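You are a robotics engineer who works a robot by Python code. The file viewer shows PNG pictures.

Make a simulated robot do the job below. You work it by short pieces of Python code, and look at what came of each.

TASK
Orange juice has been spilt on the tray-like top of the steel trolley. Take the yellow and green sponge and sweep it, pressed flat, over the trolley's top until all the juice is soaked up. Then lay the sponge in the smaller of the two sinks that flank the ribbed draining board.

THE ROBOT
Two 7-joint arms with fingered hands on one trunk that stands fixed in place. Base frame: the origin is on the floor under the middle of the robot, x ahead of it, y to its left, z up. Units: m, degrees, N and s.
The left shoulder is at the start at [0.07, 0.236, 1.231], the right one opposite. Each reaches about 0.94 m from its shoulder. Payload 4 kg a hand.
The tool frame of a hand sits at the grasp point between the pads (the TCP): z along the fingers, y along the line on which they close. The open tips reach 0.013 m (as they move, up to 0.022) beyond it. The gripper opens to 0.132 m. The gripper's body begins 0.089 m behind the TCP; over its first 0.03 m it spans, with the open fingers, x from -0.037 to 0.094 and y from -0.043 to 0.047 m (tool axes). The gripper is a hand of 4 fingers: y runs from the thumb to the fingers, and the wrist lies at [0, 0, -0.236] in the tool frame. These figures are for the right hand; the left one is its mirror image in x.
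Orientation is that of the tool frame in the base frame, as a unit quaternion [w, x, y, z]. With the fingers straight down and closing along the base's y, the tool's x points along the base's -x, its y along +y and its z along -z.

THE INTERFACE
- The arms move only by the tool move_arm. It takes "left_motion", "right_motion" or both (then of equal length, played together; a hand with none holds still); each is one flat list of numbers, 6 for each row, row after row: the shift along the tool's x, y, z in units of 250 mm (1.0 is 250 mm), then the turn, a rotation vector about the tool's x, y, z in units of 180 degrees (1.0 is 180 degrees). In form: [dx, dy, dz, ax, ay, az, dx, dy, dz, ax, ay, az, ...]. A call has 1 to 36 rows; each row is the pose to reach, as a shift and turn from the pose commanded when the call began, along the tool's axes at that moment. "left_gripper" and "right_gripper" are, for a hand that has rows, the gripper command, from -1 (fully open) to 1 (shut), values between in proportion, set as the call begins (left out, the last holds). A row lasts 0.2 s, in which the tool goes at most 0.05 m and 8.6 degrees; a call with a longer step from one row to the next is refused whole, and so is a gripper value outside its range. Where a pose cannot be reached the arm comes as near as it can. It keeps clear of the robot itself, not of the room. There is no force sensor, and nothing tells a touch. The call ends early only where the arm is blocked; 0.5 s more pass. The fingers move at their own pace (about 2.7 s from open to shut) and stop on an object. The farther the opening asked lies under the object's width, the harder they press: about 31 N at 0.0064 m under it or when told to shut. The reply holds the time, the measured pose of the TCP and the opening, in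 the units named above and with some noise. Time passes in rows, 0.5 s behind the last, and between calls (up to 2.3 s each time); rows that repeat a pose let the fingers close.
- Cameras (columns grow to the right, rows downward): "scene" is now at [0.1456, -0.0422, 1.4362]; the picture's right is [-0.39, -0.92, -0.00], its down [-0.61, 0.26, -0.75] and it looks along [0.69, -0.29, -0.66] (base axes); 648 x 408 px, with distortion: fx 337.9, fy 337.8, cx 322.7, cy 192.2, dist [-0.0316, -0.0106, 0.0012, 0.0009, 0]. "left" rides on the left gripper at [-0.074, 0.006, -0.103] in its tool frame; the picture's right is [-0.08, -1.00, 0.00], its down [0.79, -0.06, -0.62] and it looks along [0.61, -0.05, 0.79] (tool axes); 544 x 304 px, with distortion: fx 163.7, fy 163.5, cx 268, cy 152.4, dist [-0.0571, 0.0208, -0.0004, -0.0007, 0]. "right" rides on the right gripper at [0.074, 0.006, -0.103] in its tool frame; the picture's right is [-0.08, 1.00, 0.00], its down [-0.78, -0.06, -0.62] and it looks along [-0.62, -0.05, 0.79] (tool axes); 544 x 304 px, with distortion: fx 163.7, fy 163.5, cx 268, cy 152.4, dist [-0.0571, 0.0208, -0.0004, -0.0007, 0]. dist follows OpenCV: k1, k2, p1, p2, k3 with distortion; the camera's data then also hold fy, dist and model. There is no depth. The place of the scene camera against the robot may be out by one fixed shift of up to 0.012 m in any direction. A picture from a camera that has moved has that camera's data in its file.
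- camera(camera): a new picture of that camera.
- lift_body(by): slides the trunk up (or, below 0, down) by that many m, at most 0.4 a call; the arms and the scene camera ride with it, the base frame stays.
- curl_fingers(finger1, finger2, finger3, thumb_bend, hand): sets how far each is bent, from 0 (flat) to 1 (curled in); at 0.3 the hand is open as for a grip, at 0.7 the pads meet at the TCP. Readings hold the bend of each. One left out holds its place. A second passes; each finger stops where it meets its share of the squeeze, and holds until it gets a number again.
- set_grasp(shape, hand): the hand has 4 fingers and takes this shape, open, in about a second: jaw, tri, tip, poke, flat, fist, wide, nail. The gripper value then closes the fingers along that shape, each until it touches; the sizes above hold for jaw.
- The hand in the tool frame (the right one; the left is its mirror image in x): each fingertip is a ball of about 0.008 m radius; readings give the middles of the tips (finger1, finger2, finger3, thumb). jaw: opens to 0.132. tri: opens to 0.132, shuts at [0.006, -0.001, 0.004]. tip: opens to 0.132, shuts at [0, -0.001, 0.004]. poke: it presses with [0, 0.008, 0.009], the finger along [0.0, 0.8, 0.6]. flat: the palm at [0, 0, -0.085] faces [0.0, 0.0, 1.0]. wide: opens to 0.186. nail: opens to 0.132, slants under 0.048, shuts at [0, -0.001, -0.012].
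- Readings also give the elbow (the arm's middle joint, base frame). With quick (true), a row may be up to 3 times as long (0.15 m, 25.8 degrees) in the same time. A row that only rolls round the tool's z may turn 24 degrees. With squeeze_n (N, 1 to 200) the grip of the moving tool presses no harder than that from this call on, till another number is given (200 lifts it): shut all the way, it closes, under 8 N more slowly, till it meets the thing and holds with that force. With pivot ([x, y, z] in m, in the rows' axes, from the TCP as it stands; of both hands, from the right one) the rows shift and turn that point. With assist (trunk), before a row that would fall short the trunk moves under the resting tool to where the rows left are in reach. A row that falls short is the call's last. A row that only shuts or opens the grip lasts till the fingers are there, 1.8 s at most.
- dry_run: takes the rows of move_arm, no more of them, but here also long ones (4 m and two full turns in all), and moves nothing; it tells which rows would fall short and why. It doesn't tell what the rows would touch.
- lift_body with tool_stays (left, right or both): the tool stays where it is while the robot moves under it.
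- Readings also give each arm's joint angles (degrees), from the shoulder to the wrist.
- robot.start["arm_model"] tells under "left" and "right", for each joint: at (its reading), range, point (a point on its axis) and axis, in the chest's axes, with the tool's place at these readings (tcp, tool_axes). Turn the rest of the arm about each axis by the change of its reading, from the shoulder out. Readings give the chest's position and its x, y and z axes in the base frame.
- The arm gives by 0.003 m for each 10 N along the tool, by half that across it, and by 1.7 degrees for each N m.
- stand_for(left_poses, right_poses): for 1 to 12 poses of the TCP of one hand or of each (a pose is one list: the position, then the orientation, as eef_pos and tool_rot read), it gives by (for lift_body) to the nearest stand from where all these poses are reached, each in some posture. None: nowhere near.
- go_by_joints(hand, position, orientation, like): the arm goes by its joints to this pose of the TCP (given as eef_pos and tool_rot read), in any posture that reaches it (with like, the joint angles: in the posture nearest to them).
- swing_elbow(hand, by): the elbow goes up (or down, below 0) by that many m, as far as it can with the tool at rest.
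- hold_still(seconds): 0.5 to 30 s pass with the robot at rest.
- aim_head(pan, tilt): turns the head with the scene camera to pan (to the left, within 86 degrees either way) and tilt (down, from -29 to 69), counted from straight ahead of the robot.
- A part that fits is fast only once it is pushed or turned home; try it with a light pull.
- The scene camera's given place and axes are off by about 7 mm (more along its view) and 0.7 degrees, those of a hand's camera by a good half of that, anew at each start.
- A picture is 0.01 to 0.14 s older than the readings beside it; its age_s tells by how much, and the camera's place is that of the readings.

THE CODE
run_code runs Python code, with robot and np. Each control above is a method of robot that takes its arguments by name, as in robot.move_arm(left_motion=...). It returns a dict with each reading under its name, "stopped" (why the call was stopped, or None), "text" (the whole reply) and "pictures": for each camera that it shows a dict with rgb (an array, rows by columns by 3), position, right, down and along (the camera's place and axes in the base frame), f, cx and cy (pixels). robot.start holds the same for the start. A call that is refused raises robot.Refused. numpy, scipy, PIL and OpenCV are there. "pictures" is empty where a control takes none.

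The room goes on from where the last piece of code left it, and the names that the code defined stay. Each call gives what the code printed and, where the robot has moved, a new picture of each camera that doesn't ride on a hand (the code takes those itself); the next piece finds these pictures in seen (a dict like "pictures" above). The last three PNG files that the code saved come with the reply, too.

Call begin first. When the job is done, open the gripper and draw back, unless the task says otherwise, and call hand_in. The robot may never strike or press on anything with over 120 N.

Request:
begin()

```text
The code runs in /workdir/runs/start0.
t: 0.0
left_eef_pos: [0.5462, -0.0811, 1.1744]
left_tool_rot: [-0.001, 0.0, 1.0, 0.001]
left_grip_width: 0.1318
left_shape: jaw
left_bend: [0.3, 0.3, 0.3, 0.3]
left_fingertips: [[-0.0229, 0.074, 0.0048], [0.0001, 0.0741, 0.005], [0.023, 0.0737, 0.0047], [-0.0005, -0.0758, 0.0039]]
left_joint angles: [139.0, -14.3, -127.2, 64.1, -67.2, 63.6, -104.8]
left_elbow: [0.3001, 0.125, 1.4674]
right_eef_pos: [0.3718, -0.5642, 1.1218]
right_tool_rot: [-0.001, 0.0, 1.0, 0.001]
right_grip_width: 0.1319
right_shape: jaw
right_bend: [0.3, 0.3, 0.3, 0.3]
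right_fingertips: [[0.0227, 0.0735, 0.0054], [0.0002, 0.0737, 0.0057], [-0.0234, 0.0747, 0.0044], [0.0005, -0.0748, 0.0038]]
right_joint angles: [6.3, 127.1, -7.6, 101.8, -81.4, 35.9, 9.9]
right_elbow: [0.0761, -0.5149, 1.4391]
trunk travel left (down, up): [-0.71, 0.23]
chest position: [0.0031, -0.0024, 1.2301]
chest axes: [[1.0, 0.0, -0.0028], [0.0, 1.0, 0.0024], [0.0028, -0.0024, 1.0]]
head pan, tilt: [-22.9, 41.1]
at 0 s; pictures: scene
```

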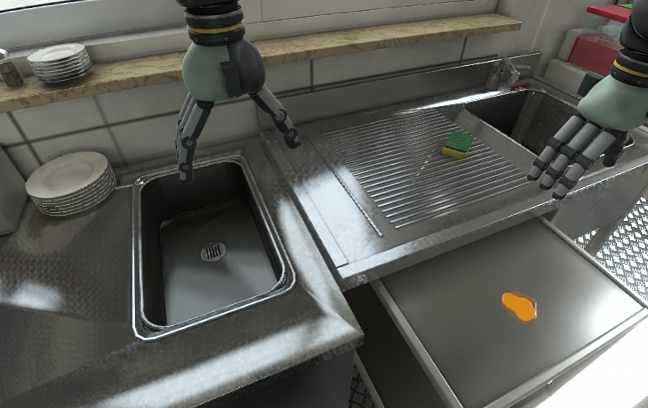

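```python
import numpy as np, cv2
from PIL import Image
print(robot.start.keys())
for k,v in robot.start.items():
    if k not in('pictures','text'): print(k,v)
for k,v in robot.start['pictures'].items():
    print(k,{a:(b if a!='rgb' else b.shape) for a,b in v.items()})
def save(p,name,s=2):
    im=Image.fromarray(p['rgb']); im=im.resize((im.width*s,im.height*s),Image.LANCZOS); im.save(name)
P={}
for c in ['scene','left','right']:
    r=robot.camera(camera=c)
    P[c]=r['pictures'][c]
    save(P[c],c+'.png')
    print(c,{a:(b if a!='rgb' else b.shape) for a,b in P[c].items()})
```

```text
dict_keys(['stopped', 'text', 't', 'left_eef_pos', 'left_tool_rot', 'left_grip_width', 'left_shape', 'left_bend', 'left_fingertips', 'left_joint angles', 'left_elbow', 'right_eef_pos', 'right_tool_rot', 'right_grip_width', 'right_shape', 'right_bend', 'right_fingertips', 'right_joint angles', 'right_elbow', 'trunk travel left (down, up)', 'chest position', 'chest axes', 'head pan, tilt', 'pictures', 'arm_model'])
stopped None
t 0.0
left_eef_pos [0.5462, -0.0811, 1.1744]
left_tool_rot [-0.001, 0.0, 1.0, 0.001]
left_grip_width 0.1318
left_shape jaw
left_bend [0.3, 0.3, 0.3, 0.3]
left_fingertips [[-0.0229, 0.074, 0.0048], [0.0001, 0.0741, 0.005], [0.023, 0.0737, 0.0047], [-0.0005, -0.0758, 0.0039]]
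left_joint angles [139.0, -14.3, -127.2, 64.1, -67.2, 63.6, -104.8]
left_elbow [0.3001, 0.125, 1.4674]
right_eef_pos [0.3718, -0.5642, 1.1218]
right_tool_rot [-0.001, 0.0, 1.0, 0.001]
right_grip_width 0.1319
right_shape jaw
right_bend [0.3, 0.3, 0.3, 0.3]
right_fingertips [[0.0227, 0.0735, 0.0054], [0.0002, 0.0737, 0.0057], [-0.0234, 0.0747, 0.0044], [0.0005, -0.0748, 0.0038]]
right_joint angles [6.3, 127.1, -7.6, 101.8, -81.4, 35.9, 9.9]
right_elbow [0.0761, -0.5149, 1.4391]
trunk travel left (down, up) [-0.71, 0.23]
chest position [0.0031, -0.0024, 1.2301]
chest axes [[1.0, 0.0, -0.0028], [0.0, 1.0, 0.0024], [0.0028, -0.0024, 1.0]]
head pan, tilt [-22.9, 41.1]
arm_model {'left': {'at': [139.02, -14.32, -127.21, 64.1, -67.16, 63.6, -104.83], 'range': [[-66.0, 170.0], [-23.0, 147.0], [-147.0, 147.0], [2.0, 144.0], [-84.0, 84.0], [-115.0, 115.0], [-172.0, 172.0]], 'point': [[0.0666, 0.1652, 0.0001], [0.0666, 0.2384, -0.0001], [0.1326, 0.2129, 0.0764], [0.2969, 0.1289, 0.2378], [0.4707, -0.0923, 0.219], [0.5388, -0.0745, 0.1844], [0.539, -0.0747, 0.1294]], 'axis': [[0.0, -1.0, 0.0024], [-0.7568, 0.0016, 0.6537], [-0.6334, 0.2456, -0.7339], [0.7005, 0.5849, -0.4088], [-0.426, -0.1168, -0.8971], [-0.2557, 0.9668, -0.0044], [-0.0042, 0.0035, 1.0]], 'slides': [False, False, False, False, False, False, False], 'tcp': [0.5398, -0.0753, -0.052], 'tool_axes': [[-1.0, 0.0002, -0.0042], [0.0003, 1.0, -0.0034], [0.0042, -0.0035, -1.0]]}, 'right': {'at': [6.28, 127.08, -7.61, 101.77, -81.45, 35.87, 9.95], 'range': [[-66.0, 170.0], [-23.0, 147.0], [-147.0, 147.0], [2.0, 144.0], [-84.0, 84.0], [-115.0, 115.0], [-172.0, 172.0]], 'point': [[0.0666, -0.1593, 0.0008], [0.0666, -0.2326, 0.001], [0.0595, -0.3156, 0.0636], [0.0744, -0.5117, 0.21], [0.3559, -0.5131, 0.1959], [0.3642, -0.5586, 0.1325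], [0.3644, -0.5588, 0.0775]], 'axis': [[0.0, -1.0, 0.0024], [-0.9937, -0.0003, -0.1122], [-0.0677, -0.7964, 0.601], [0.0428, 0.5995, 0.7992], [0.1372, -0.7959, 0.5896], [0.985, 0.1726, 0.0039], [0.0046, -0.0039, -1.0]], 'slides': [False, False, False, False, False, False, False], 'tcp': [0.3652, -0.5595, -0.1038], 'tool_axes': [[-1.0, 0.0001, -0.0046], [0.0001, 1.0, -0.0039], [0.0046, -0.0039, -1.0]]}}
scene {'position': array([ 0.1456, -0.0422,  1.4362]), 'right': array([-0.3891, -0.9212, -0.0011]), 'down': array([-0.6071,  0.2574, -0.7518]), 'along': array([ 0.6928, -0.2919, -0.6594]), 'f': 337.9, 'cx': 322.7, 'cy': 192.2, 'fy': 337.8, 'dist': array([-0.0316, -0.0106,  0.0012,  0.0009,  0.    ]), 'model': 'radial', 'age_s': 0.045, 'rgb': (408, 648, 3)}
right {'position': array([ 0.2982, -0.5594,  1.2236]), 'right': array([0.0777, 0.997 , 0.001 ]), 'down': array([ 0.7863, -0.0619,  0.6148]), 'along': array([ 0.613 , -0.047 , -0.7887]), 'f': 163.7, 'cx': 268.0, 'cy': 152.4, 'fy': 163.5, 'dist': array([-0.0571,  0.0208, -0.0004, -0.0007,  0.    ]), 'model': 'radial', 'age_s': 0.032, 'rgb': (304, 544, 3)}
left {'position': array([ 0.6199, -0.075 ,  1.2783]), 'right': array([ 0.0766, -0.997 , -0.0011]), 'down': array([-0.7843, -0.0609,  0.6174]), 'along': array([-0.6157, -0.0465, -0.7867]), 'f': 163.7, 'cx': 268.0, 'cy': 152.4, 'fy': 163.5, 'dist': array([-0.0571,  0.0208, -0.0004, -0.0007,  0.    ]), 'model': 'radial', 'age_s': 0.051, 'rgb': (304, 544, 3)}
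scene {'position': array([ 0.1456, -0.0422,  1.4362]), 'right': array([-0.3891, -0.9212, -0.0011]), 'down': array([-0.6071,  0.2574, -0.7518]), 'along': array([ 0.6928, -0.2919, -0.6594]), 'f': 337.9, 'cx': 322.7, 'cy': 192.2, 'fy': 337.8, 'dist': array([-0.0316, -0.0106,  0.0012,  0.0009,  0.    ]), 'model': 'radial', 'age_s': 0.045, 'rgb': (408, 648, 3)}
left {'position': array([ 0.6199, -0.075 ,  1.2783]), 'right': array([ 0.0766, -0.997 , -0.0011]), 'down': array([-0.7843, -0.0609,  0.6174]), 'along': array([-0.6157, -0.0465, -0.7867]), 'f': 163.7, 'cx': 268.0, 'cy': 152.4, 'fy': 163.5, 'dist': array([-0.0571,  0.0208, -0.0004, -0.0007,  0.    ]), 'model': 'radial', 'age_s': 0.051, 'rgb': (304, 544, 3)}
right {'position': array([ 0.2982, -0.5594,  1.2236]), 'right': array([0.0777, 0.997 , 0.001 ]), 'down': array([ 0.7863, -0.0619,  0.6148]), 'along': array([ 0.613 , -0.047 , -0.7887]), 'f': 163.7, 'cx': 268.0, 'cy': 152.4, 'fy': 163.5, 'dist': array([-0.0571,  0.0208, -0.0004, -0.0007,  0.    ]), 'model': 'radial', 'age_s': 0.032, 'rgb': (304, 544, 3)}
at 0 s; pictures: scene.png, left.png, right.png
```

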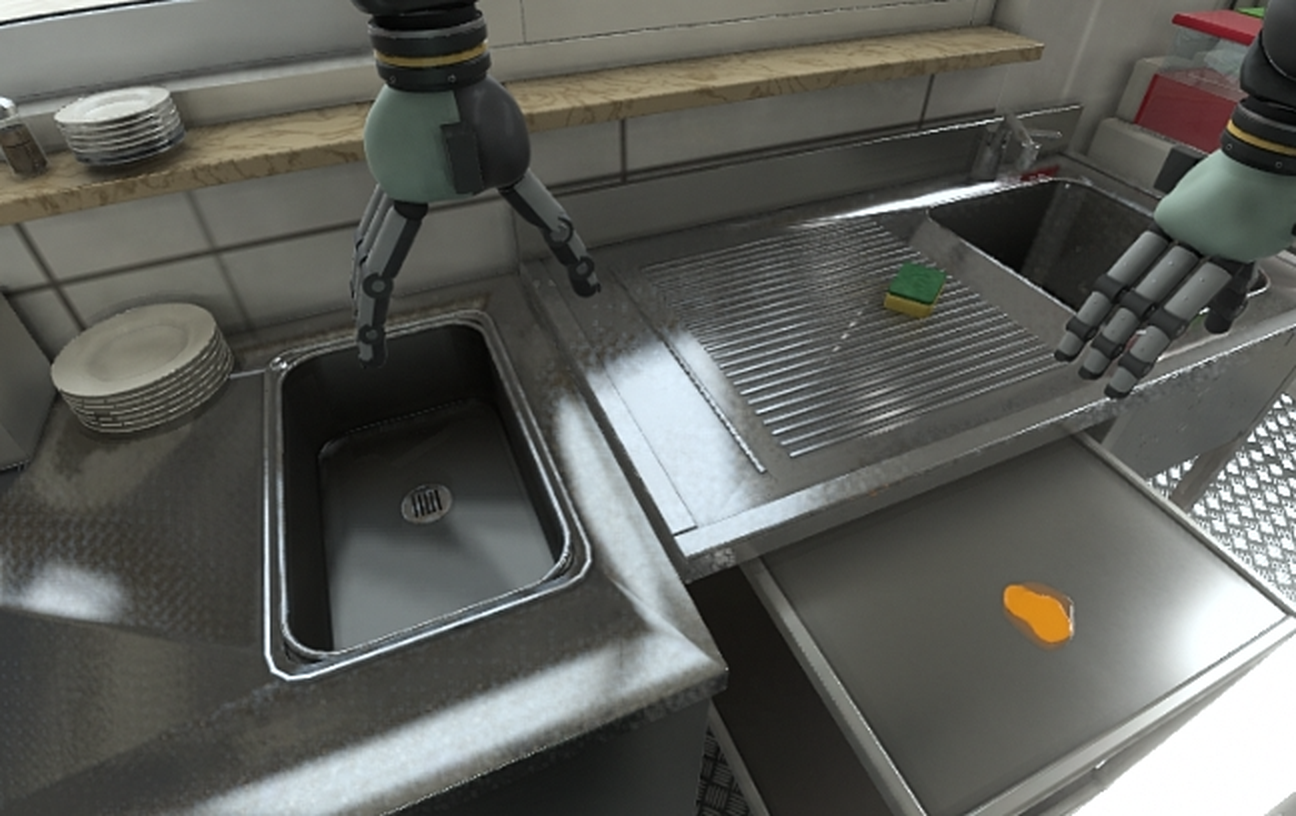

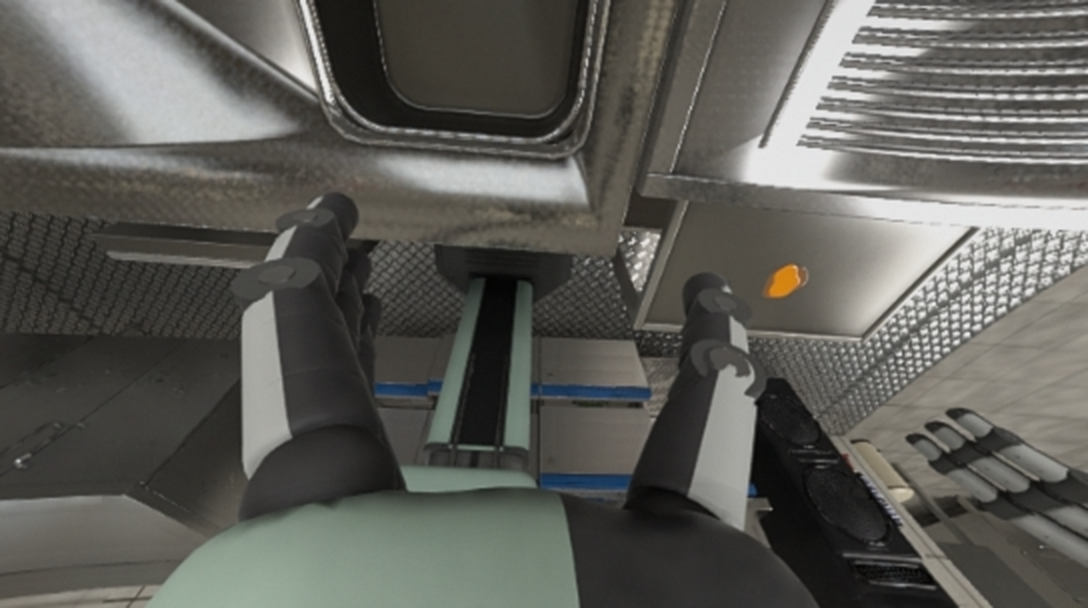

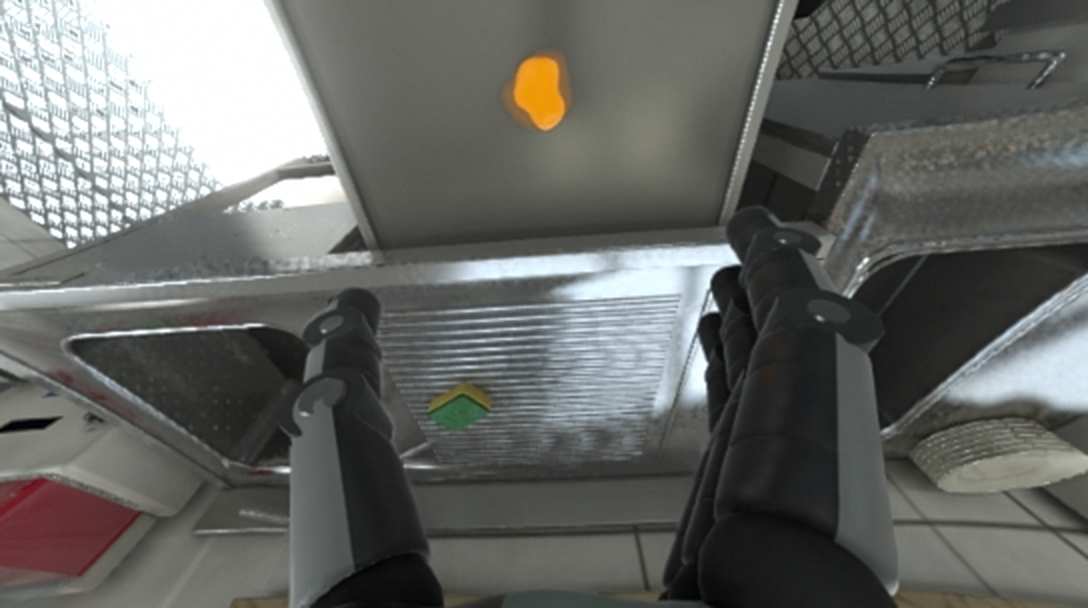

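```python
from scipy.spatial.transform import Rotation as R
def K_(p): return np.array([[p['f'],0,p['cx']],[0,p['fy'],p['cy']],[0,0,1.]])
def Rc(p): return np.array([p['right'],p['down'],p['along']]).T
def ray(p,u,v):
    x=cv2.undistortPoints(np.array([[[u,v]]],float),K_(p),np.array(p['dist'],float))[0,0]
    d=Rc(p)@np.array([x[0],x[1],1.]); return np.array(p['position']),d/np.linalg.norm(d)
def onz(p,u,v,z):
    o,d=ray(p,u,v); return o+d*(z-o[2])/d[2]
def proj(p,X):
    X=np.atleast_2d(np.array(X,float)); Xc=(X-p['position'])@Rc(p)
    return cv2.projectPoints(Xc,np.zeros(3),np.zeros(3),K_(p),np.array(p['dist'],float))[0][:,0]
def tri(obs):
    A=np.zeros((3,3));b=np.zeros(3);rs=[]
    for p,u,v in obs:
        o,d=ray(p,u,v);M=np.eye(3)-np.outer(d,d);A+=M;b+=M@o;rs.append((o,M))
    X=np.linalg.solve(A,b); return X,[round(float(np.linalg.norm(M@(X-o))),4) for o,M in rs]
def crop(p,box,name,s=6):
    im=Image.fromarray(p['rgb']).crop(box); im=im.resize((im.width*s,im.height*s),Image.BICUBIC); im.save(name)
def omask(p):
    h=cv2.cvtColor(p['rgb'],cv2.COLOR_RGB2HSV)
    return (h[...,0]>8)&(h[...,0]<24)&(h[...,1]>170)&(h[...,2]>170)
obs=[]
for c in P:
    m=omask(P[c]); n,l,st,ce=cv2.connectedComponentsWithStats(m.astype(np.uint8)); i=1+np.argmax(st[1:,4]); print(c,st[i],ce[i]); obs.append((P[c],*ce[i]))
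print('juice',tri(obs))
print('sponge top',tri([(P['scene'],459,141),(P['right'],229.5,206.5)]))
P0=dict(P)
r=robot.aim_head(pan=-50,tilt=38)
print(r['text']); H1=r['pictures']['scene']; save(H1,'h1.png')
crop(P['scene'],(420,110,500,180),'c1.png',10)
crop(P['right'],(200,175,260,230),'c2.png',12)
```

```text
scene [503 293  31  28 521] [518.79846449 306.26487524]
left [385 133  14  15 147] [391.6462585  140.52380952]
right [257  29  26  35 667] [269.51274363  45.00449775]
juice (array([ 0.32697769, -0.55926207,  0.79132716]), [0.0063, 0.0049, 0.0027])
sponge top (array([ 0.74920902, -0.71938387,  0.91436659]), [0.0018, 0.0018])
t: 1.3
left_eef_pos: [0.5463, -0.0808, 1.1747]
left_tool_rot: [-0.001, 0.0, 1.0, 0.001]
left_grip_width: 0.1318
left_shape: jaw
left_bend: [0.3, 0.3, 0.3, 0.3]
left_fingertips: [[-0.0229, 0.074, 0.0048], [0.0001, 0.0741, 0.005], [0.023, 0.0737, 0.0047], [-0.0005, -0.0758, 0.0039]]
left_joint angles: [139.1, -14.4, -127.4, 64.0, -67.2, 63.9, -105.0]
left_elbow: [0.3001, 0.125, 1.4674]
right_eef_pos: [0.3717, -0.5637, 1.1217]
right_tool_rot: [-0.001, 0.0, 1.0, 0.001]
right_grip_width: 0.1319
right_shape: jaw
right_bend: [0.3, 0.3, 0.3, 0.3]
right_fingertips: [[0.0227, 0.0735, 0.0054], [0.0002, 0.0737, 0.0057], [-0.0234, 0.0747, 0.0044], [0.0005, -0.0748, 0.0038]]
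right_joint angles: [6.2, 127.1, -7.6, 101.8, -81.5, 35.9, 10.0]
right_elbow: [0.0826, -0.5155, 1.4408]
trunk travel left (down, up): [-0.71, 0.23]
chest position: [0.0031, -0.0025, 1.2301]
chest axes: [[1.0, 0.0, -0.0028], [0.0, 1.0, 0.0024], [0.0028, -0.0024, 1.0]]
head pan, tilt: [-50.0, 38.1]
Traceback (most recent call last):
  File "code2", line 30, in <module>
    print(r['text']); H1=r['pictures']['scene']; save(H1,'h1.png')
                         ~~~~~~~~~~~~~^^^^^^^^^
KeyError: 'scene'
at 1 s; pictures: scene
```

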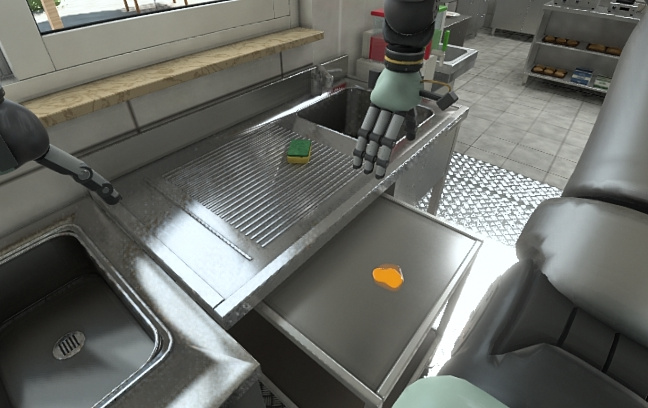

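```python
def cam(c): return robot.camera(camera=c)['pictures'][c]
H1=cam('scene'); save(H1,'h1.png')
crop(P['scene'],(420,110,500,180),'c1.png',10)
crop(P['right'],(200,175,260,230),'c2.png',12)
print({a:(b if a!='rgb' else b.shape) for a,b in H1.items()})
```

```text
{'position': array([ 0.1196, -0.0817,  1.4415]), 'right': array([-7.659e-01, -6.429e-01,  6.000e-04]), 'down': array([-0.3986,  0.4741, -0.7851]), 'along': array([ 0.5044, -0.6015, -0.6194]), 'f': 337.9, 'cx': 322.7, 'cy': 192.2, 'fy': 337.8, 'dist': array([-0.0316, -0.0106,  0.0012,  0.0009,  0.    ]), 'model': 'radial', 'age_s': 0.038, 'rgb': (408, 648, 3)}
at 1 s; pictures: h1.png, c1.png, c2.png
```

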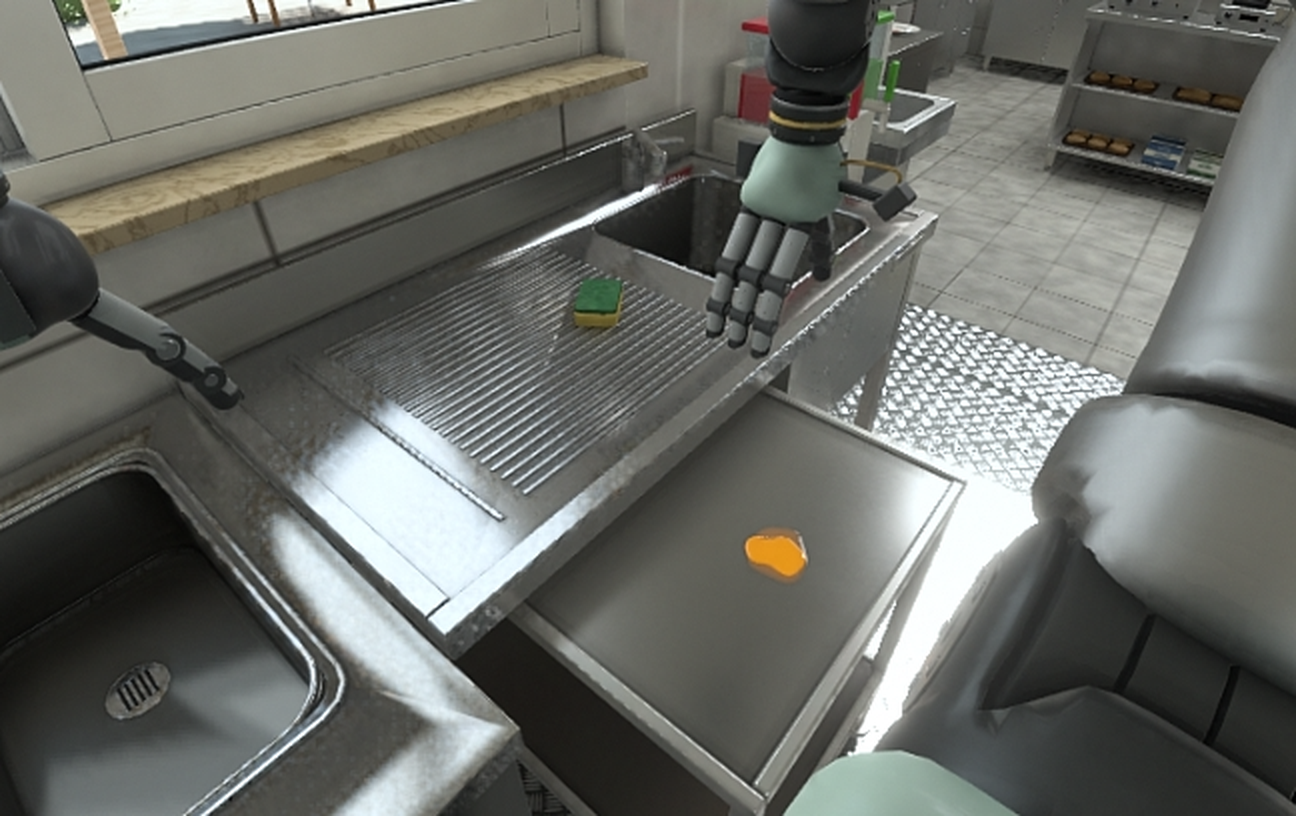

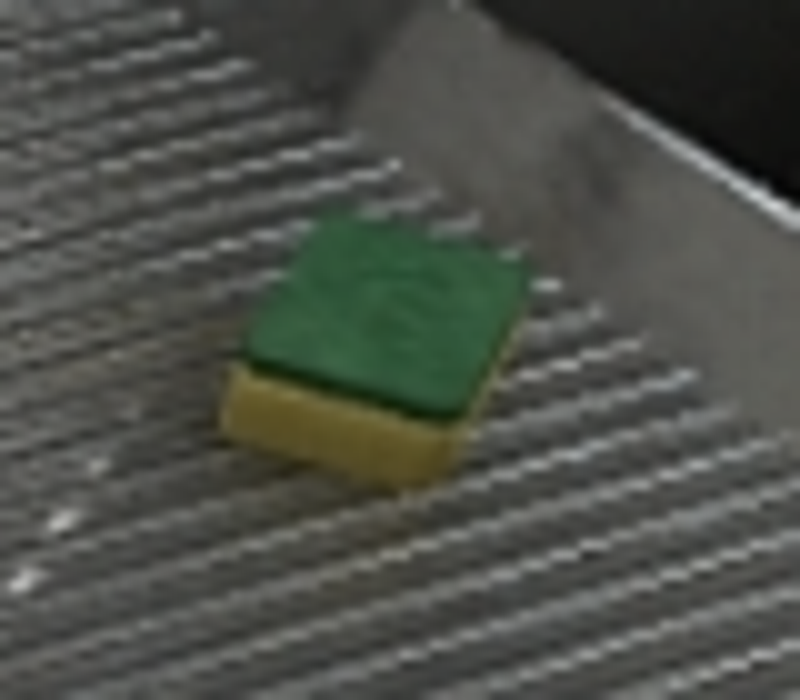

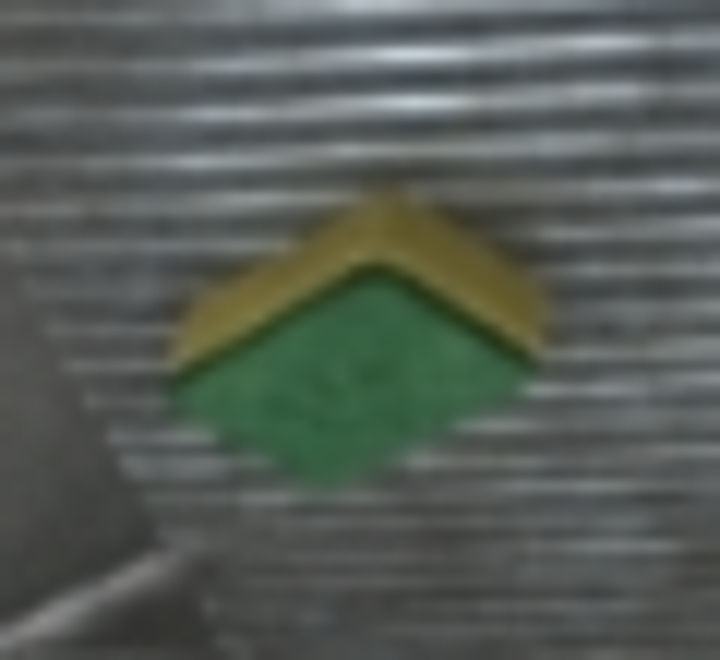

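```python
np.set_printoptions(precision=4,suppress=True)
def c1(x,y): return (420+x/10-.5,110+y/10-.5)
def c2(x,y): return (200+x/12-.5,175+y/12-.5)
S={}
for n,a,b in [('A',(242,352),(545,380)),('B',(455,415),(375,278)),('C',(535,262),(163,400)),('D',(325,205),(325,503))]:
    X,e=tri([(P0['scene'],*c1(*a)),(P0['right'],*c2(*b))]); S[n]=X; print(n,X,e)
for a,b in ['AB','BC','CD','DA']:
    d=S[b]-S[a]; print(a,b,np.linalg.norm(d),np.degrees(np.arctan2(d[1],d[0])))
h=lambda x,y:(x/2-.25,y/2-.25)
print('left sink corner near-right',tri([(P0['scene'],*h(585,578)),(P0['left'],*h(578,153))]))
print('left sink corner near-left',tri([(P0['scene'],*h(280,678)),(P0['left'],*h(345,140))]))
print('counter corner',tri([(P0['scene'],*h(726,668)),(P0['left'],*h(620,222)),(P0['right'],*h(866,133))]))
print('board corner',tri([(P0['scene'],*h(686,556)),(P0['left'],*h(645,178)),(H1,*h(444,634))]))
for z in [0.89]:
    print('left sink');
    for q in [(275,362),(485,312),(590,575),(275,680)]: print(onz(P0['scene'],*h(*q),z))
    print('right sink')
    for q in [(590,228),(700,172),(872,222)]: print(onz(H1,*h(*q),z))
    for q in [(60,340),(300,325),(228,470)]: print(onz(P0['right'],*h(*q),z))
print('trolley')
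for q in [(965,482),(765,800),(765,385),(510,610)]: print(onz(H1,*h(*q),0.80))
print(tri([(H1,*h(965,482)),(P0['left'],*h(866,338))]))
print(tri([(H1,*h(765,800)),(P0['left'],*h(636,330))]))
```

```text
A [ 0.7539 -0.6697  0.9118] [0.0021, 0.0021]
B [ 0.7075 -0.7065  0.9103] [0.0024, 0.0024]
C [ 0.7555 -0.7765  0.9139] [0.0009, 0.0009]
D [ 0.8086 -0.7434  0.9131] [0.0025, 0.0025]
A B 0.05929074614975683 -141.61861357127853
B C 0.08498586398857083 -55.541434414945726
C D 0.06253138760937725 31.920714779917514
D A 0.09180484567825324 126.53838658949944
left sink corner near-right (array([ 0.5237, -0.1343,  0.8393]), [0.0001, 0.0001])
left sink corner near-left (array([0.522 , 0.1511, 0.8524]), [0.0013, 0.0013])
counter corner (array([ 0.4024, -0.2144,  0.8228]), [0.0164, 0.0253, 0.0213])
board corner (array([ 0.5022, -0.2317,  0.8469]), [0.0053, 0.0066, 0.0014])
left sink
[0.9485 0.14   0.89  ]
[ 0.9506 -0.1365  0.89  ]
[ 0.4929 -0.1318  0.89  ]
[0.498  0.1439 0.89  ]
right sink
[ 0.9544 -0.9136  0.89  ]
[ 0.966  -1.2762  0.89  ]
[ 0.5616 -1.2819  0.89  ]
[ 0.5675 -1.2683  0.89  ]
[ 0.5665 -0.9095  0.89  ]
[ 0.9753 -1.3121  0.89  ]
trolley
[ 0.192  -0.8161  0.8   ]
[ 0.189  -0.3256  0.8   ]
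[ 0.5021 -0.822   0.8   ]
[ 0.502  -0.3092  0.8   ]
(array([ 0.1935, -0.8358,  0.7799]), [0.0023, 0.0023])
(array([ 0.1888, -0.3193,  0.7912]), [0.009, 0.009])
at 1 s; pictures: none, as the robot has not moved
```

```python
from scipy.optimize import least_squares
AM=robot.start['arm_model']
def q2R(q): return R.from_quat([q[1],q[2],q[3],q[0]]).as_matrix()
def R2q(M):
    q=R.from_matrix(M).as_quat(); return [float(q[3]),float(q[0]),float(q[1]),float(q[2])]
def fk(hand,q,chest):
    m=AM[hand]; T=np.eye(4); pts=[]
    for i in range(7):
        a=np.array(m['axis'][i]);a/=np.linalg.norm(a);p=np.array(m['point'][i])
        pts.append((T@np.r_[p,1])[:3])
        M=R.from_rotvec(a*np.radians(q[i]-m['at'][i])).as_matrix()
        Ti=np.eye(4);Ti[:3,:3]=M;Ti[:3,3]=p-M@p;T=T@Ti
    C=np.array(robot.start['chest axes']).T
    pos=C@(T@np.r_[m['tcp'],1])[:3]+chest
    return pos,C@T[:3,:3]@np.array(m['tool_axes']).T,np.array([C@x+chest for x in pts])
print(fk('right',robot.start['right_joint angles'],np.array(robot.start['chest position'])))
def ori(head,tilt,camtop=True):
    # fingers lean by tilt toward heading 'head'; camtop: tool x points along heading
    hh=np.array([np.cos(np.radians(head)),np.sin(np.radians(head)),0]);t=np.radians(tilt);up=np.array([0,0,1.])
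    z=np.sin(t)*hh-np.cos(t)*up; x=np.cos(t)*hh+np.sin(t)*up
    if not camtop: x=-x
    return np.array([x,np.cross(z,x),z]).T
for tilt in [0,20,30,35,40,45,50,60]:
  for top in [True,False]:
    r=robot.stand_for(right_poses=[[0.756,-0.724,0.905]+R2q(ori(-54.5,tilt,top))])
    print(tilt,top,r['text'][:200])
```

```text
(array([ 0.3682, -0.5614,  1.1241]), array([[-1.    , -0.0018,  0.0026],
       [-0.0018,  1.    , -0.0012],
       [-0.0026, -0.0012, -1.    ]]), array([[ 0.0697, -0.1617,  1.2303],
       [ 0.0697, -0.235 ,  1.2304],
       [ 0.0628, -0.3181,  1.2928],
       [ 0.078 , -0.5145,  1.4388],
       [ 0.3595, -0.5158,  1.4239],
       [ 0.3677, -0.5611,  1.3604],
       [ 0.3678, -0.5612,  1.3054]]))
0 True by: None
0 False by: None
20 True by: None
20 False by: None
30 True by: None
30 False by: None
35 True by: None
35 False by: None
40 True by: None
40 False by: None
45 True by: None
45 False by: None
50 True by: None
50 False by: None
60 True by: -0.2
60 False by: -0.2
at 1 s; pictures: scene
```

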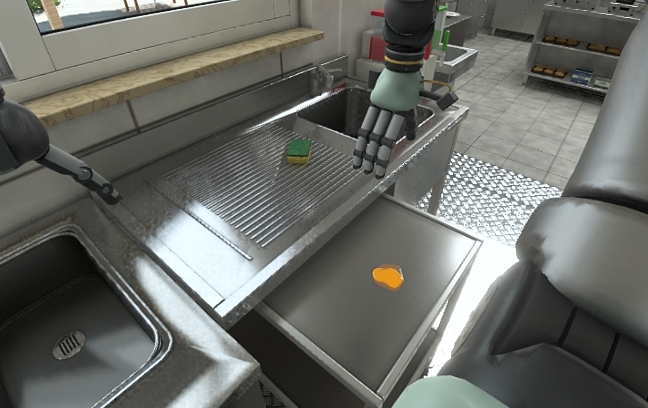

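```python
chest0=np.array(robot.start['chest position'])
rng=np.random.default_rng(0)
def ik(hand,pos,M,chest,q0=None,n=1,free_z=False):
    rg=np.array(AM[hand]['range']); best=None; out=[]
    for k in range(n):
        s=np.array(q0,float) if (q0 is not None and k==0) else rng.uniform(rg[:,0]*.8,rg[:,1]*.8).clip(rg[:,0]+2,rg[:,1]-2)
        s=s.clip(rg[:,0]+1.1,rg[:,1]-1.1)
        lo,hi=rg[:,0]+1,rg[:,1]-1
        if free_z: s=np.r_[s,-10];lo=np.r_[lo,-60];hi=np.r_[hi,20]
        def f(q):
            c=chest+([0,0,q[7]/100] if free_z else 0)
            p,Mm,_=fk(hand,q,c); return np.r_[(p-pos),0.2*R.from_matrix(Mm@M.T).as_rotvec(),(q-s)*1e-6]
        o=least_squares(f,s,bounds=(lo,hi),x_scale=50,max_nfev=80)
        out.append((float(np.linalg.norm(o.fun[:6])),o.x))
    out.sort(key=lambda t:t[0]); return out
for head in [-35,-54.5]:
  for tilt in [35,40,45,50,55,60]:
    o=ik('right',np.array([0.756,-0.724,0.905]),ori(head,tilt,True),chest0,n=4,free_z=True)
    print(head,tilt,round(o[0][0],4),o[0][1].round(0))
for head in [-35,-45,-54.5]:
  for tilt in [40,45,50,53,56,60]:
    r=robot.stand_for(right_poses=[[0.756,-0.724,0.905]+R2q(ori(head,tilt,True))])
    print(head,tilt,r['text'][:200])
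```

```text
-35 35 0.0 [ 79.  36.   3.  12.  -7. -58.  97. -10.]
-35 40 0.0 [  93.   39. -136.   16.  -36.   23. -140.   -7.]
-35 45 0.0 [  81.   48.  -86.   25.  -39.   -9. -171.   -3.]
-35 50 0.0 [ 69.  34. 143.   3.  17.  11. -40.   7.]
-35 55 0.0 [ 67.  18.  38.  54.  32. -55.  41. -18.]
-35 60 0.0 [ 63.  27. 122.  11.   5.  -5. -17.  10.]
-54.5 35 0.0051 [ 84.  33. -12.  10.  -0. -62. 117. -13.]
-54.5 40 0.0 [ 70.  33.  -7.  25.   4. -62. 117.  -9.]
-54.5 45 0.0 [ 84.  29. 115.   8.  32.  25.  -5.  -4.]
-54.5 50 0.0 [  78.   31.  -89.    3.  -33.  -17. -158.   -0.]
-54.5 55 0.0 [ 64.  16.  41.  33.  36. -23.  58.  -3.]
-54.5 60 0.0 [102.   5. 111.  55.  18.   7. -22. -19.]
-35 40 by: None
-35 45 by: None
-35 50 by: -0.1
-35 53 by: -0.1
-35 56 by: -0.2
-35 60 by: -0.2
-45 40 by: None
-45 45 by: None
-45 50 by: -0.1
-45 53 by: -0.1
-45 56 by: -0.2
-45 60 by: -0.2
-54.5 40 by: None
-54.5 45 by: None
-54.5 50 by: None
-54.5 53 by: -0.1
-54.5 56 by: -0.2
-54.5 60 by: -0.2
at 1 s; pictures: scene
```

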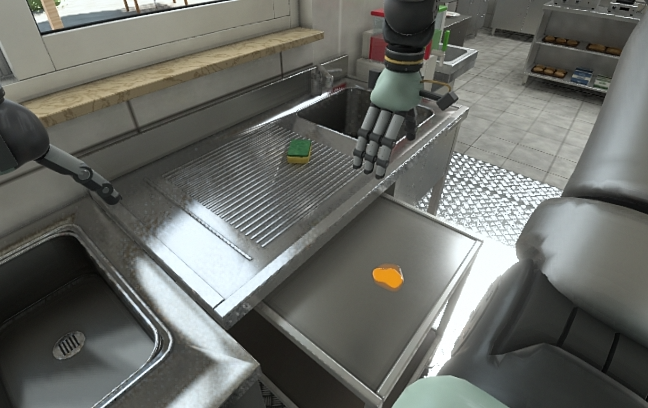

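```python
robot.aim_head(pan=35,tilt=35); H2=cam('scene'); save(H2,'h2.png')
robot.aim_head(pan=0,tilt=48); H3=cam('scene'); save(H3,'h3.png')
```

```text
at 5 s; pictures: scene, h2.png, h3.png
```

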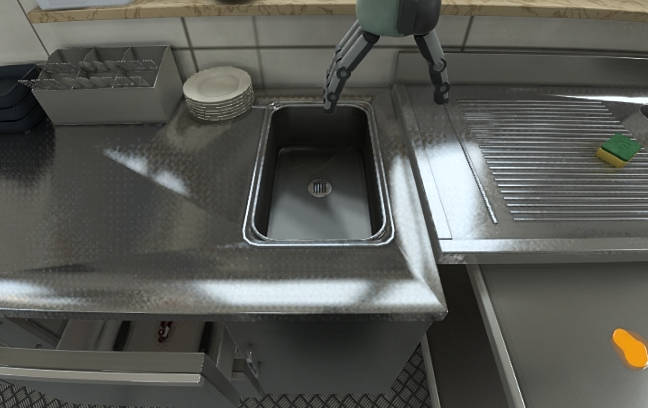

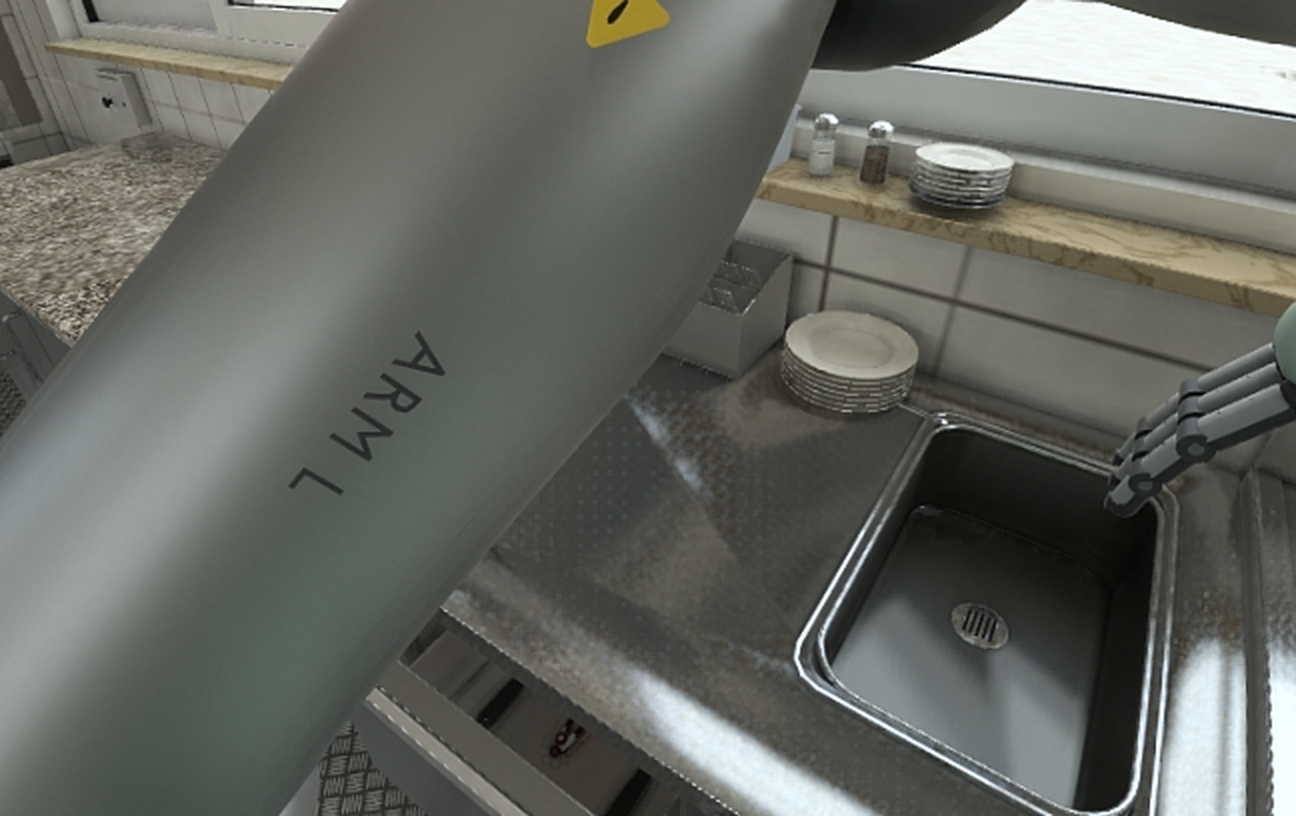

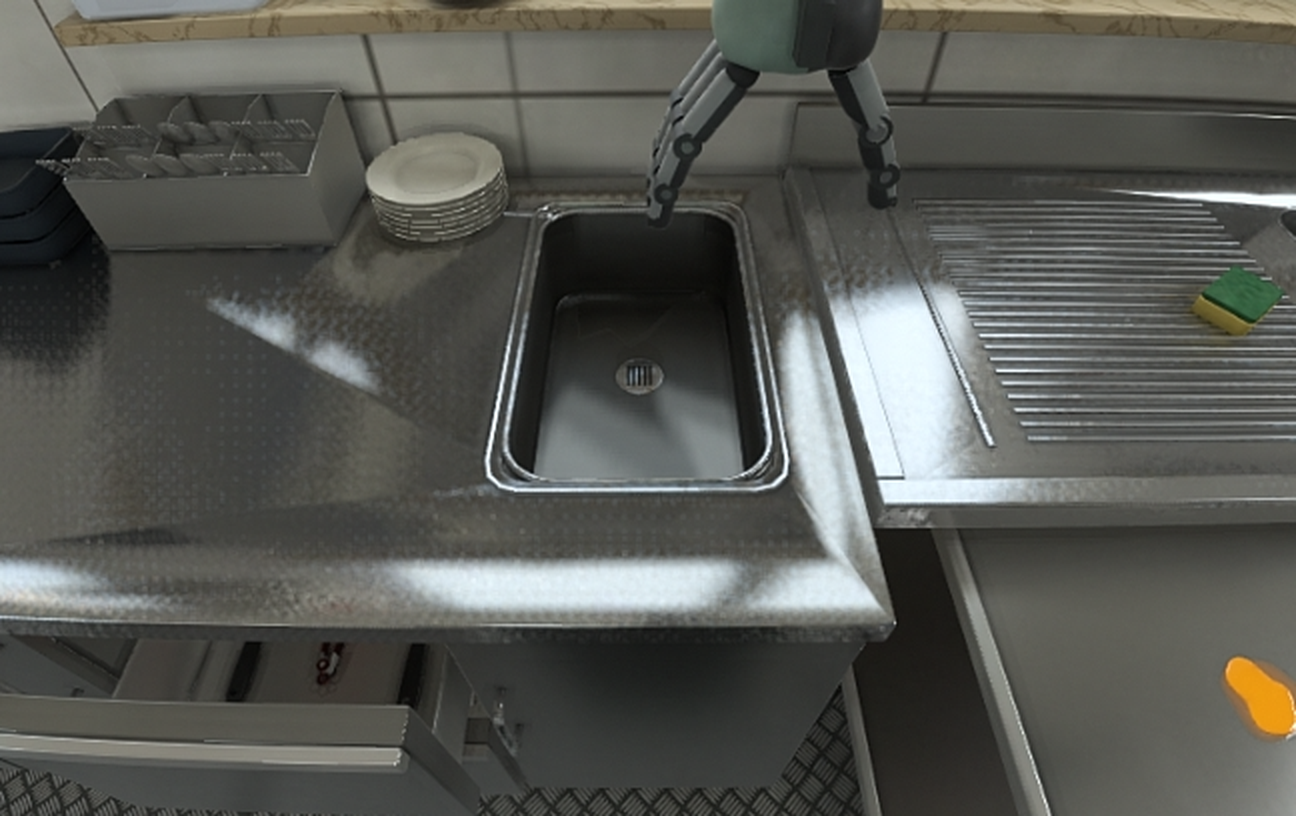

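```python
from scipy.spatial.transform import Slerp
last=robot.hold_still(seconds=0.5)
CMD={h_:(np.array(last[h_+'_eef_pos']),q2R(last[h_+'_tool_rot'])) for h_ in ['left','right']}
def sync(r,hand): CMD[hand]=(np.array(r[hand+'_eef_pos']),q2R(r[hand+'_tool_rot']))
def interp(p0,M0,p1,M1,step=0.03,ang=6):
    rv=R.from_matrix(M1@M0.T).as_rotvec()
    n=max(1,int(np.ceil(max(np.linalg.norm(p1-p0)/step,np.degrees(np.linalg.norm(rv))/ang)-1e-6)))
    return [(p0+(p1-p0)*k/n,R.from_rotvec(rv*k/n).as_matrix()@M0) for k in range(1,n+1)]
def rows_of(hand,poses):
    p0,M0=CMD[hand]; out=[]
    for p,M in poses:
        out+=list(M0.T@(p-p0)/0.25)+list(R.from_matrix(M0.T@M).as_rotvec()/np.pi)
    return [float(x) for x in out]
def show(r,hand):
    p=np.array(r[hand+'_eef_pos']);M=q2R(r[hand+'_tool_rot'])
    print(f"t={r['t']} {hand} pos",p,'err',(p-CMD[hand][0]).round(4),'ang',np.degrees(R.from_matrix(M@CMD[hand][1].T).as_rotvec()).round(1),'w',r[hand+'_grip_width'],'q',r[hand+'_joint angles'],'elb',r[hand+'_elbow'],'chestz',r['chest position'][2],'stopped',r['stopped'])
def play(hand,poses,grip=None,quiet=False,**kw):
    global last
    for i in range(0,len(poses),36):
        ch=poses[i:i+36]
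        a={hand+'_motion':rows_of(hand,ch)}
        if grip is not None: a[hand+'_gripper']=grip
        r=robot.move_arm(**a,**kw); last=r
        CMD[hand]=ch[-1]
        if not quiet or r['stopped']: show(r,hand)
        if r['stopped']:
            print(r['text']); sync(r,hand); return r
    return r
def path(hand,wps,step=0.03,ang=6):
    p,M=CMD[hand]; out=[]
    for w in wps:
        p1=np.array(w[0],float); M1=M if w[1] is None else w[1]
        out+=interp(p,M,p1,M1,step,ang); p,M=p1,M1
    return out
def go(hand,p,M=None,step=0.03,ang=6,grip=None,hold=0,**kw):
    ps=path(hand,[(p,M)],step,ang); ps+= [ps[-1]]*hold
    return play(hand,ps,grip,**kw)
def dry(hand,wps,step=0.03,ang=6):
    ps=path(hand,wps,step,ang)
    r=robot.dry_run(**{hand+'_motion':rows_of(hand,ps)}); print(len(ps),r['text'][:700])
ML=ori(0,30,False)
dry('left',[((0.68,0.02,1.16),ML)])
```

```text
6 every row is in reach
left fingertips at the last pose, as now bent (base frame): [[0.701, 0.095, 1.168], [0.681, 0.095, 1.156], [0.661, 0.095, 1.145], [0.68, -0.055, 1.157]]
at 5 s; pictures: scene
```

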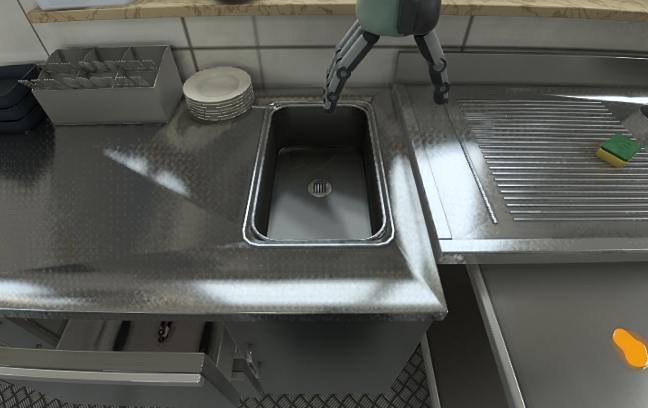

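```python
go('left',(0.68,0.02,1.16),ML)
robot.hold_still(seconds=0.5)
L1=cam('left'); save(L1,'l1.png')
```

```text
t=6.9 left pos [0.6793 0.0204 1.1596] err [-0.0007  0.0004 -0.0004] ang [-0.3  0.1 -0.2] w 0.1318 q [137.0, 3.7, -127.4, 83.1, -55.3, 20.9, -99.6] elb [0.3226, 0.231, 1.4723] chestz 1.2303 stopped None
at 7 s; pictures: scene, l1.png
```

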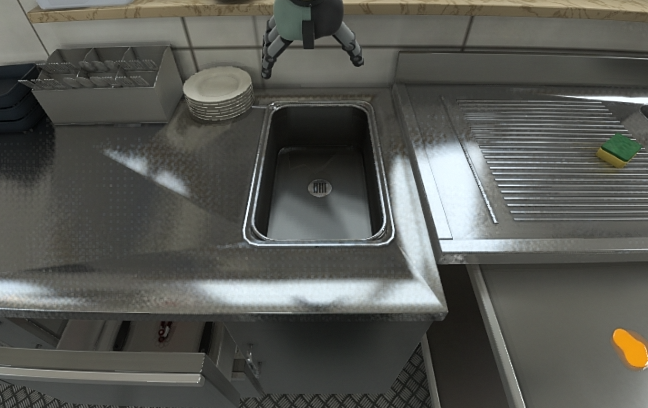

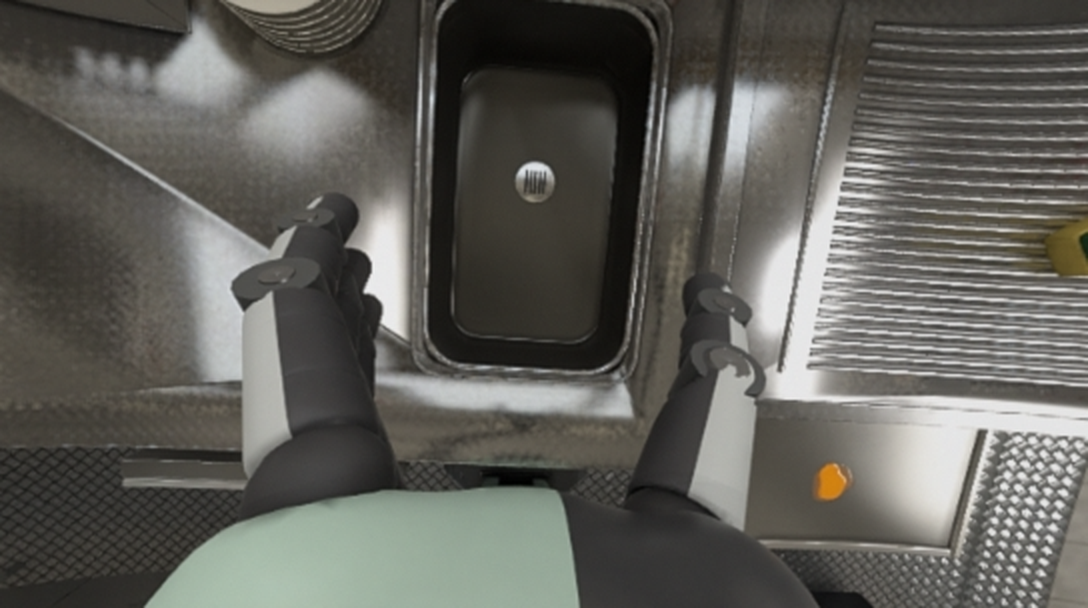

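```python
print('drain',tri([(H3,*h(639,376)),(L1,*h(535,182)),(P0['scene'],*h(427,503))]))
for n,a,b in [('nl',(497,488),(428,370)),('nr',(782,488),(618,378)),('fr',(742,203),(668,8))]:
    print(n,tri([(H3,*h(*a)),(L1,*h(*b))]))
print('rib start',tri([(H3,*h(1027,438)),(L1,*h(810,366))]), tri([(H3,*h(913,200)),(L1,*h(878,24))]))
print('groove',tri([(H3,*h(993,446)),(L1,*h(781,370))]))
for q in [(462,70),(618,80),(595,342),(455,338)]: print('floor',onz(L1,*h(*q),0.70))
for q in [(440,10),(655,20),(612,370),(432,362)]: print('inner rim',onz(L1,*h(*q),0.87))
dry('left',[((0.45,0.42,1.25),ori(20,30,False))])
```

```text
drain (array([0.8306, 0.0114, 0.6766]), [0.0021, 0.0045, 0.0026])
nl (array([0.5277, 0.1525, 0.8386]), [0.0013, 0.0013])
nr (array([ 0.5277, -0.1311,  0.8339]), [0.0106, 0.0106])
fr (array([ 1.016 , -0.1387,  0.8533]), [0.0062, 0.0062])
rib start (array([ 0.5679, -0.3949,  0.8652]), [0.0041, 0.0041]) (array([ 1.0106, -0.3951,  0.8651]), [0.0014, 0.0014])
groove (array([ 0.5592, -0.3556,  0.8622]), [0.0055, 0.0055])
floor [0.9984 0.1495 0.7   ]
floor [ 1.0051 -0.1139  0.7   ]
floor [ 0.5474 -0.113   0.7   ]
floor [0.5408 0.1446 0.7   ]
inner rim [0.9732 0.1423 0.87  ]
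inner rim [ 0.986  -0.1116  0.87  ]
inner rim [ 0.5517 -0.0988  0.87  ]
inner rim [0.5504 0.1399 0.87  ]
16 left hand would fall short: row 14, 15, 16 (row 14: joint 1, 5 at its end (1 is at the shoulder); short by 0.016 m and 1.0 degrees; another posture of the arm reaches the last pose; with assist the robot looks for a place from which the rows are in reach)
left fingertips at the last pose, as now bent (base frame): [[0.444, 0.499, 1.257], [0.426, 0.492, 1.245], [0.407, 0.485, 1.233], [0.476, 0.351, 1.246]]
at 7 s; pictures: scene
```

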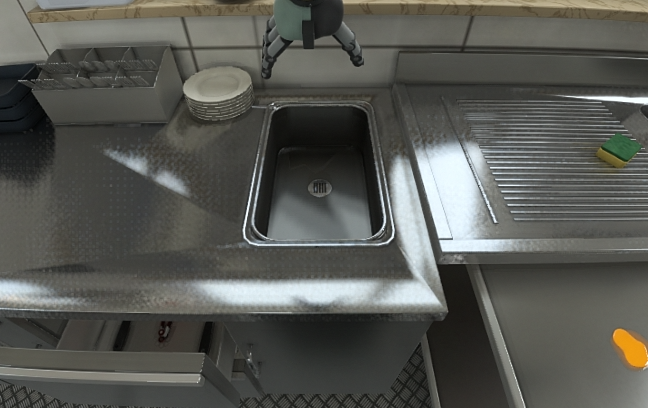

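```python
w=[((0.60,0.42,1.27),ori(15,45,False))]
dry('left',w)
r=play('left',path('left',w))
robot.aim_head(pan=-40,tilt=40)
M55=ori(-54.5,55,True)
ch=chest0+[0,0,-0.15]
for tgt in [(0.756,-0.724,0.895),(0.70,-0.645,1.0)]:
    o=ik('right',np.array(tgt),M55,ch,q0=[60,30,0,40,0,-60,110],n=6)
    for e,q in o: print(tgt,round(e,4),q.round(0),fk('right',q,ch)[2][3])
dry('right',[((0.70,-0.645,1.12),M55)],ang=8)
```

```text
15 every row is in reach
left fingertips at the last pose, as now bent (base frame): [[0.598, 0.498, 1.282], [0.583, 0.494, 1.266], [0.567, 0.49, 1.25], [0.621, 0.349, 1.267]]
t=11.5 left pos [0.5991 0.4221 1.27  ] err [-0.0009  0.0021  0.    ] ang [-0.1  0.  -0.2] w 0.1318 q [157.4, 59.7, -126.9, 106.8, -78.1, -1.2, -125.2] elb [0.1616, 0.5222, 1.4083] chestz 1.2308 stopped None
(0.756, -0.724, 0.895) 0.0 [ 55.  35.  -7.  50.  13. -62. 115.] [ 0.3234 -0.4313  0.9434]
(0.756, -0.724, 0.895) 0.0 [ 60.  46. -25.  50. -17. -61. 154.] [ 0.3025 -0.4737  0.978 ]
(0.756, -0.724, 0.895) 0.0 [ 57.  30.   1.  48.  26. -58.  97.] [ 0.3405 -0.4066  0.943 ]
(0.756, -0.724, 0.895) 0.0 [  88.   50.  -83.   41.  -44.  -39. -154.] [ 0.3148 -0.4831  1.0749]
(0.756, -0.724, 0.895) 0.0 [ 63.  21.  16.  43.  40. -47.  72.] [ 0.3683 -0.3698  0.9608]
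(0.756, -0.724, 0.895) 0.0 [ 62.  47. -29.  49. -21. -60. 159.] [ 0.3016 -0.4779  0.9864]
(0.7, -0.645, 1.0) 0.0 [ 50.  41.  -9.  80.  11. -88. 120.] [ 0.2932 -0.4581  0.9323]
(0.7, -0.645, 1.0) 0.0 [ 53.  44.  -5.  78. -38. -87. 162.] [ 0.2921 -0.4722  0.9542]
(0.7, -0.645, 1.0) 0.0 [ 57.  33. -14.  72.  63. -83.  71.] [ 0.3333 -0.4187  0.9446]
(0.7, -0.645, 1.0) 0.0 [ 86.  -8.  63.  73.  58. -16.   3.] [ 0.4176 -0.212   1.0706]
(0.7, -0.645, 1.0) 0.0 [ 64.  15.  11.  67.  77. -58.  36.] [ 0.3843 -0.3299  0.9635]
(0.7, -0.645, 1.0) 0.2202 [ 106.   46. -146.    3.   83.  114.   -6.] [ 0.3199 -0.4736  1.1261]
17 every row is in reach
right fingertips at the last pose, as now bent (base frame): [[0.648, -0.702, 1.138], [0.64, -0.691, 1.119], [0.633, -0.68, 1.1], [0.761, -0.604, 1.12]]
at 13 s; pictures: scene
```

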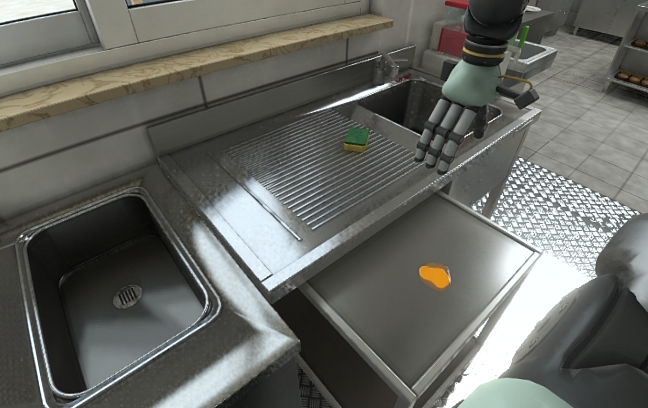

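```python
H4=cam('scene')
r=go('right',(0.70,-0.645,1.14),M55,ang=7)
robot.hold_still(seconds=0.5)
R1=cam('right'); save(R1,'r1.png')
```

```text
t=17.9 right pos [ 0.6967 -0.6447  1.1424] err [-0.0033  0.0003  0.0024] ang [-0.2 -0.1 -0.2] w 0.1319 q [-43.5, 138.2, 22.8, 75.9, -55.7, -14.9, -100.4] elb [0.2759, -0.4569, 1.4044] chestz 1.2293 stopped None
at 18 s; pictures: scene, r1.png
```

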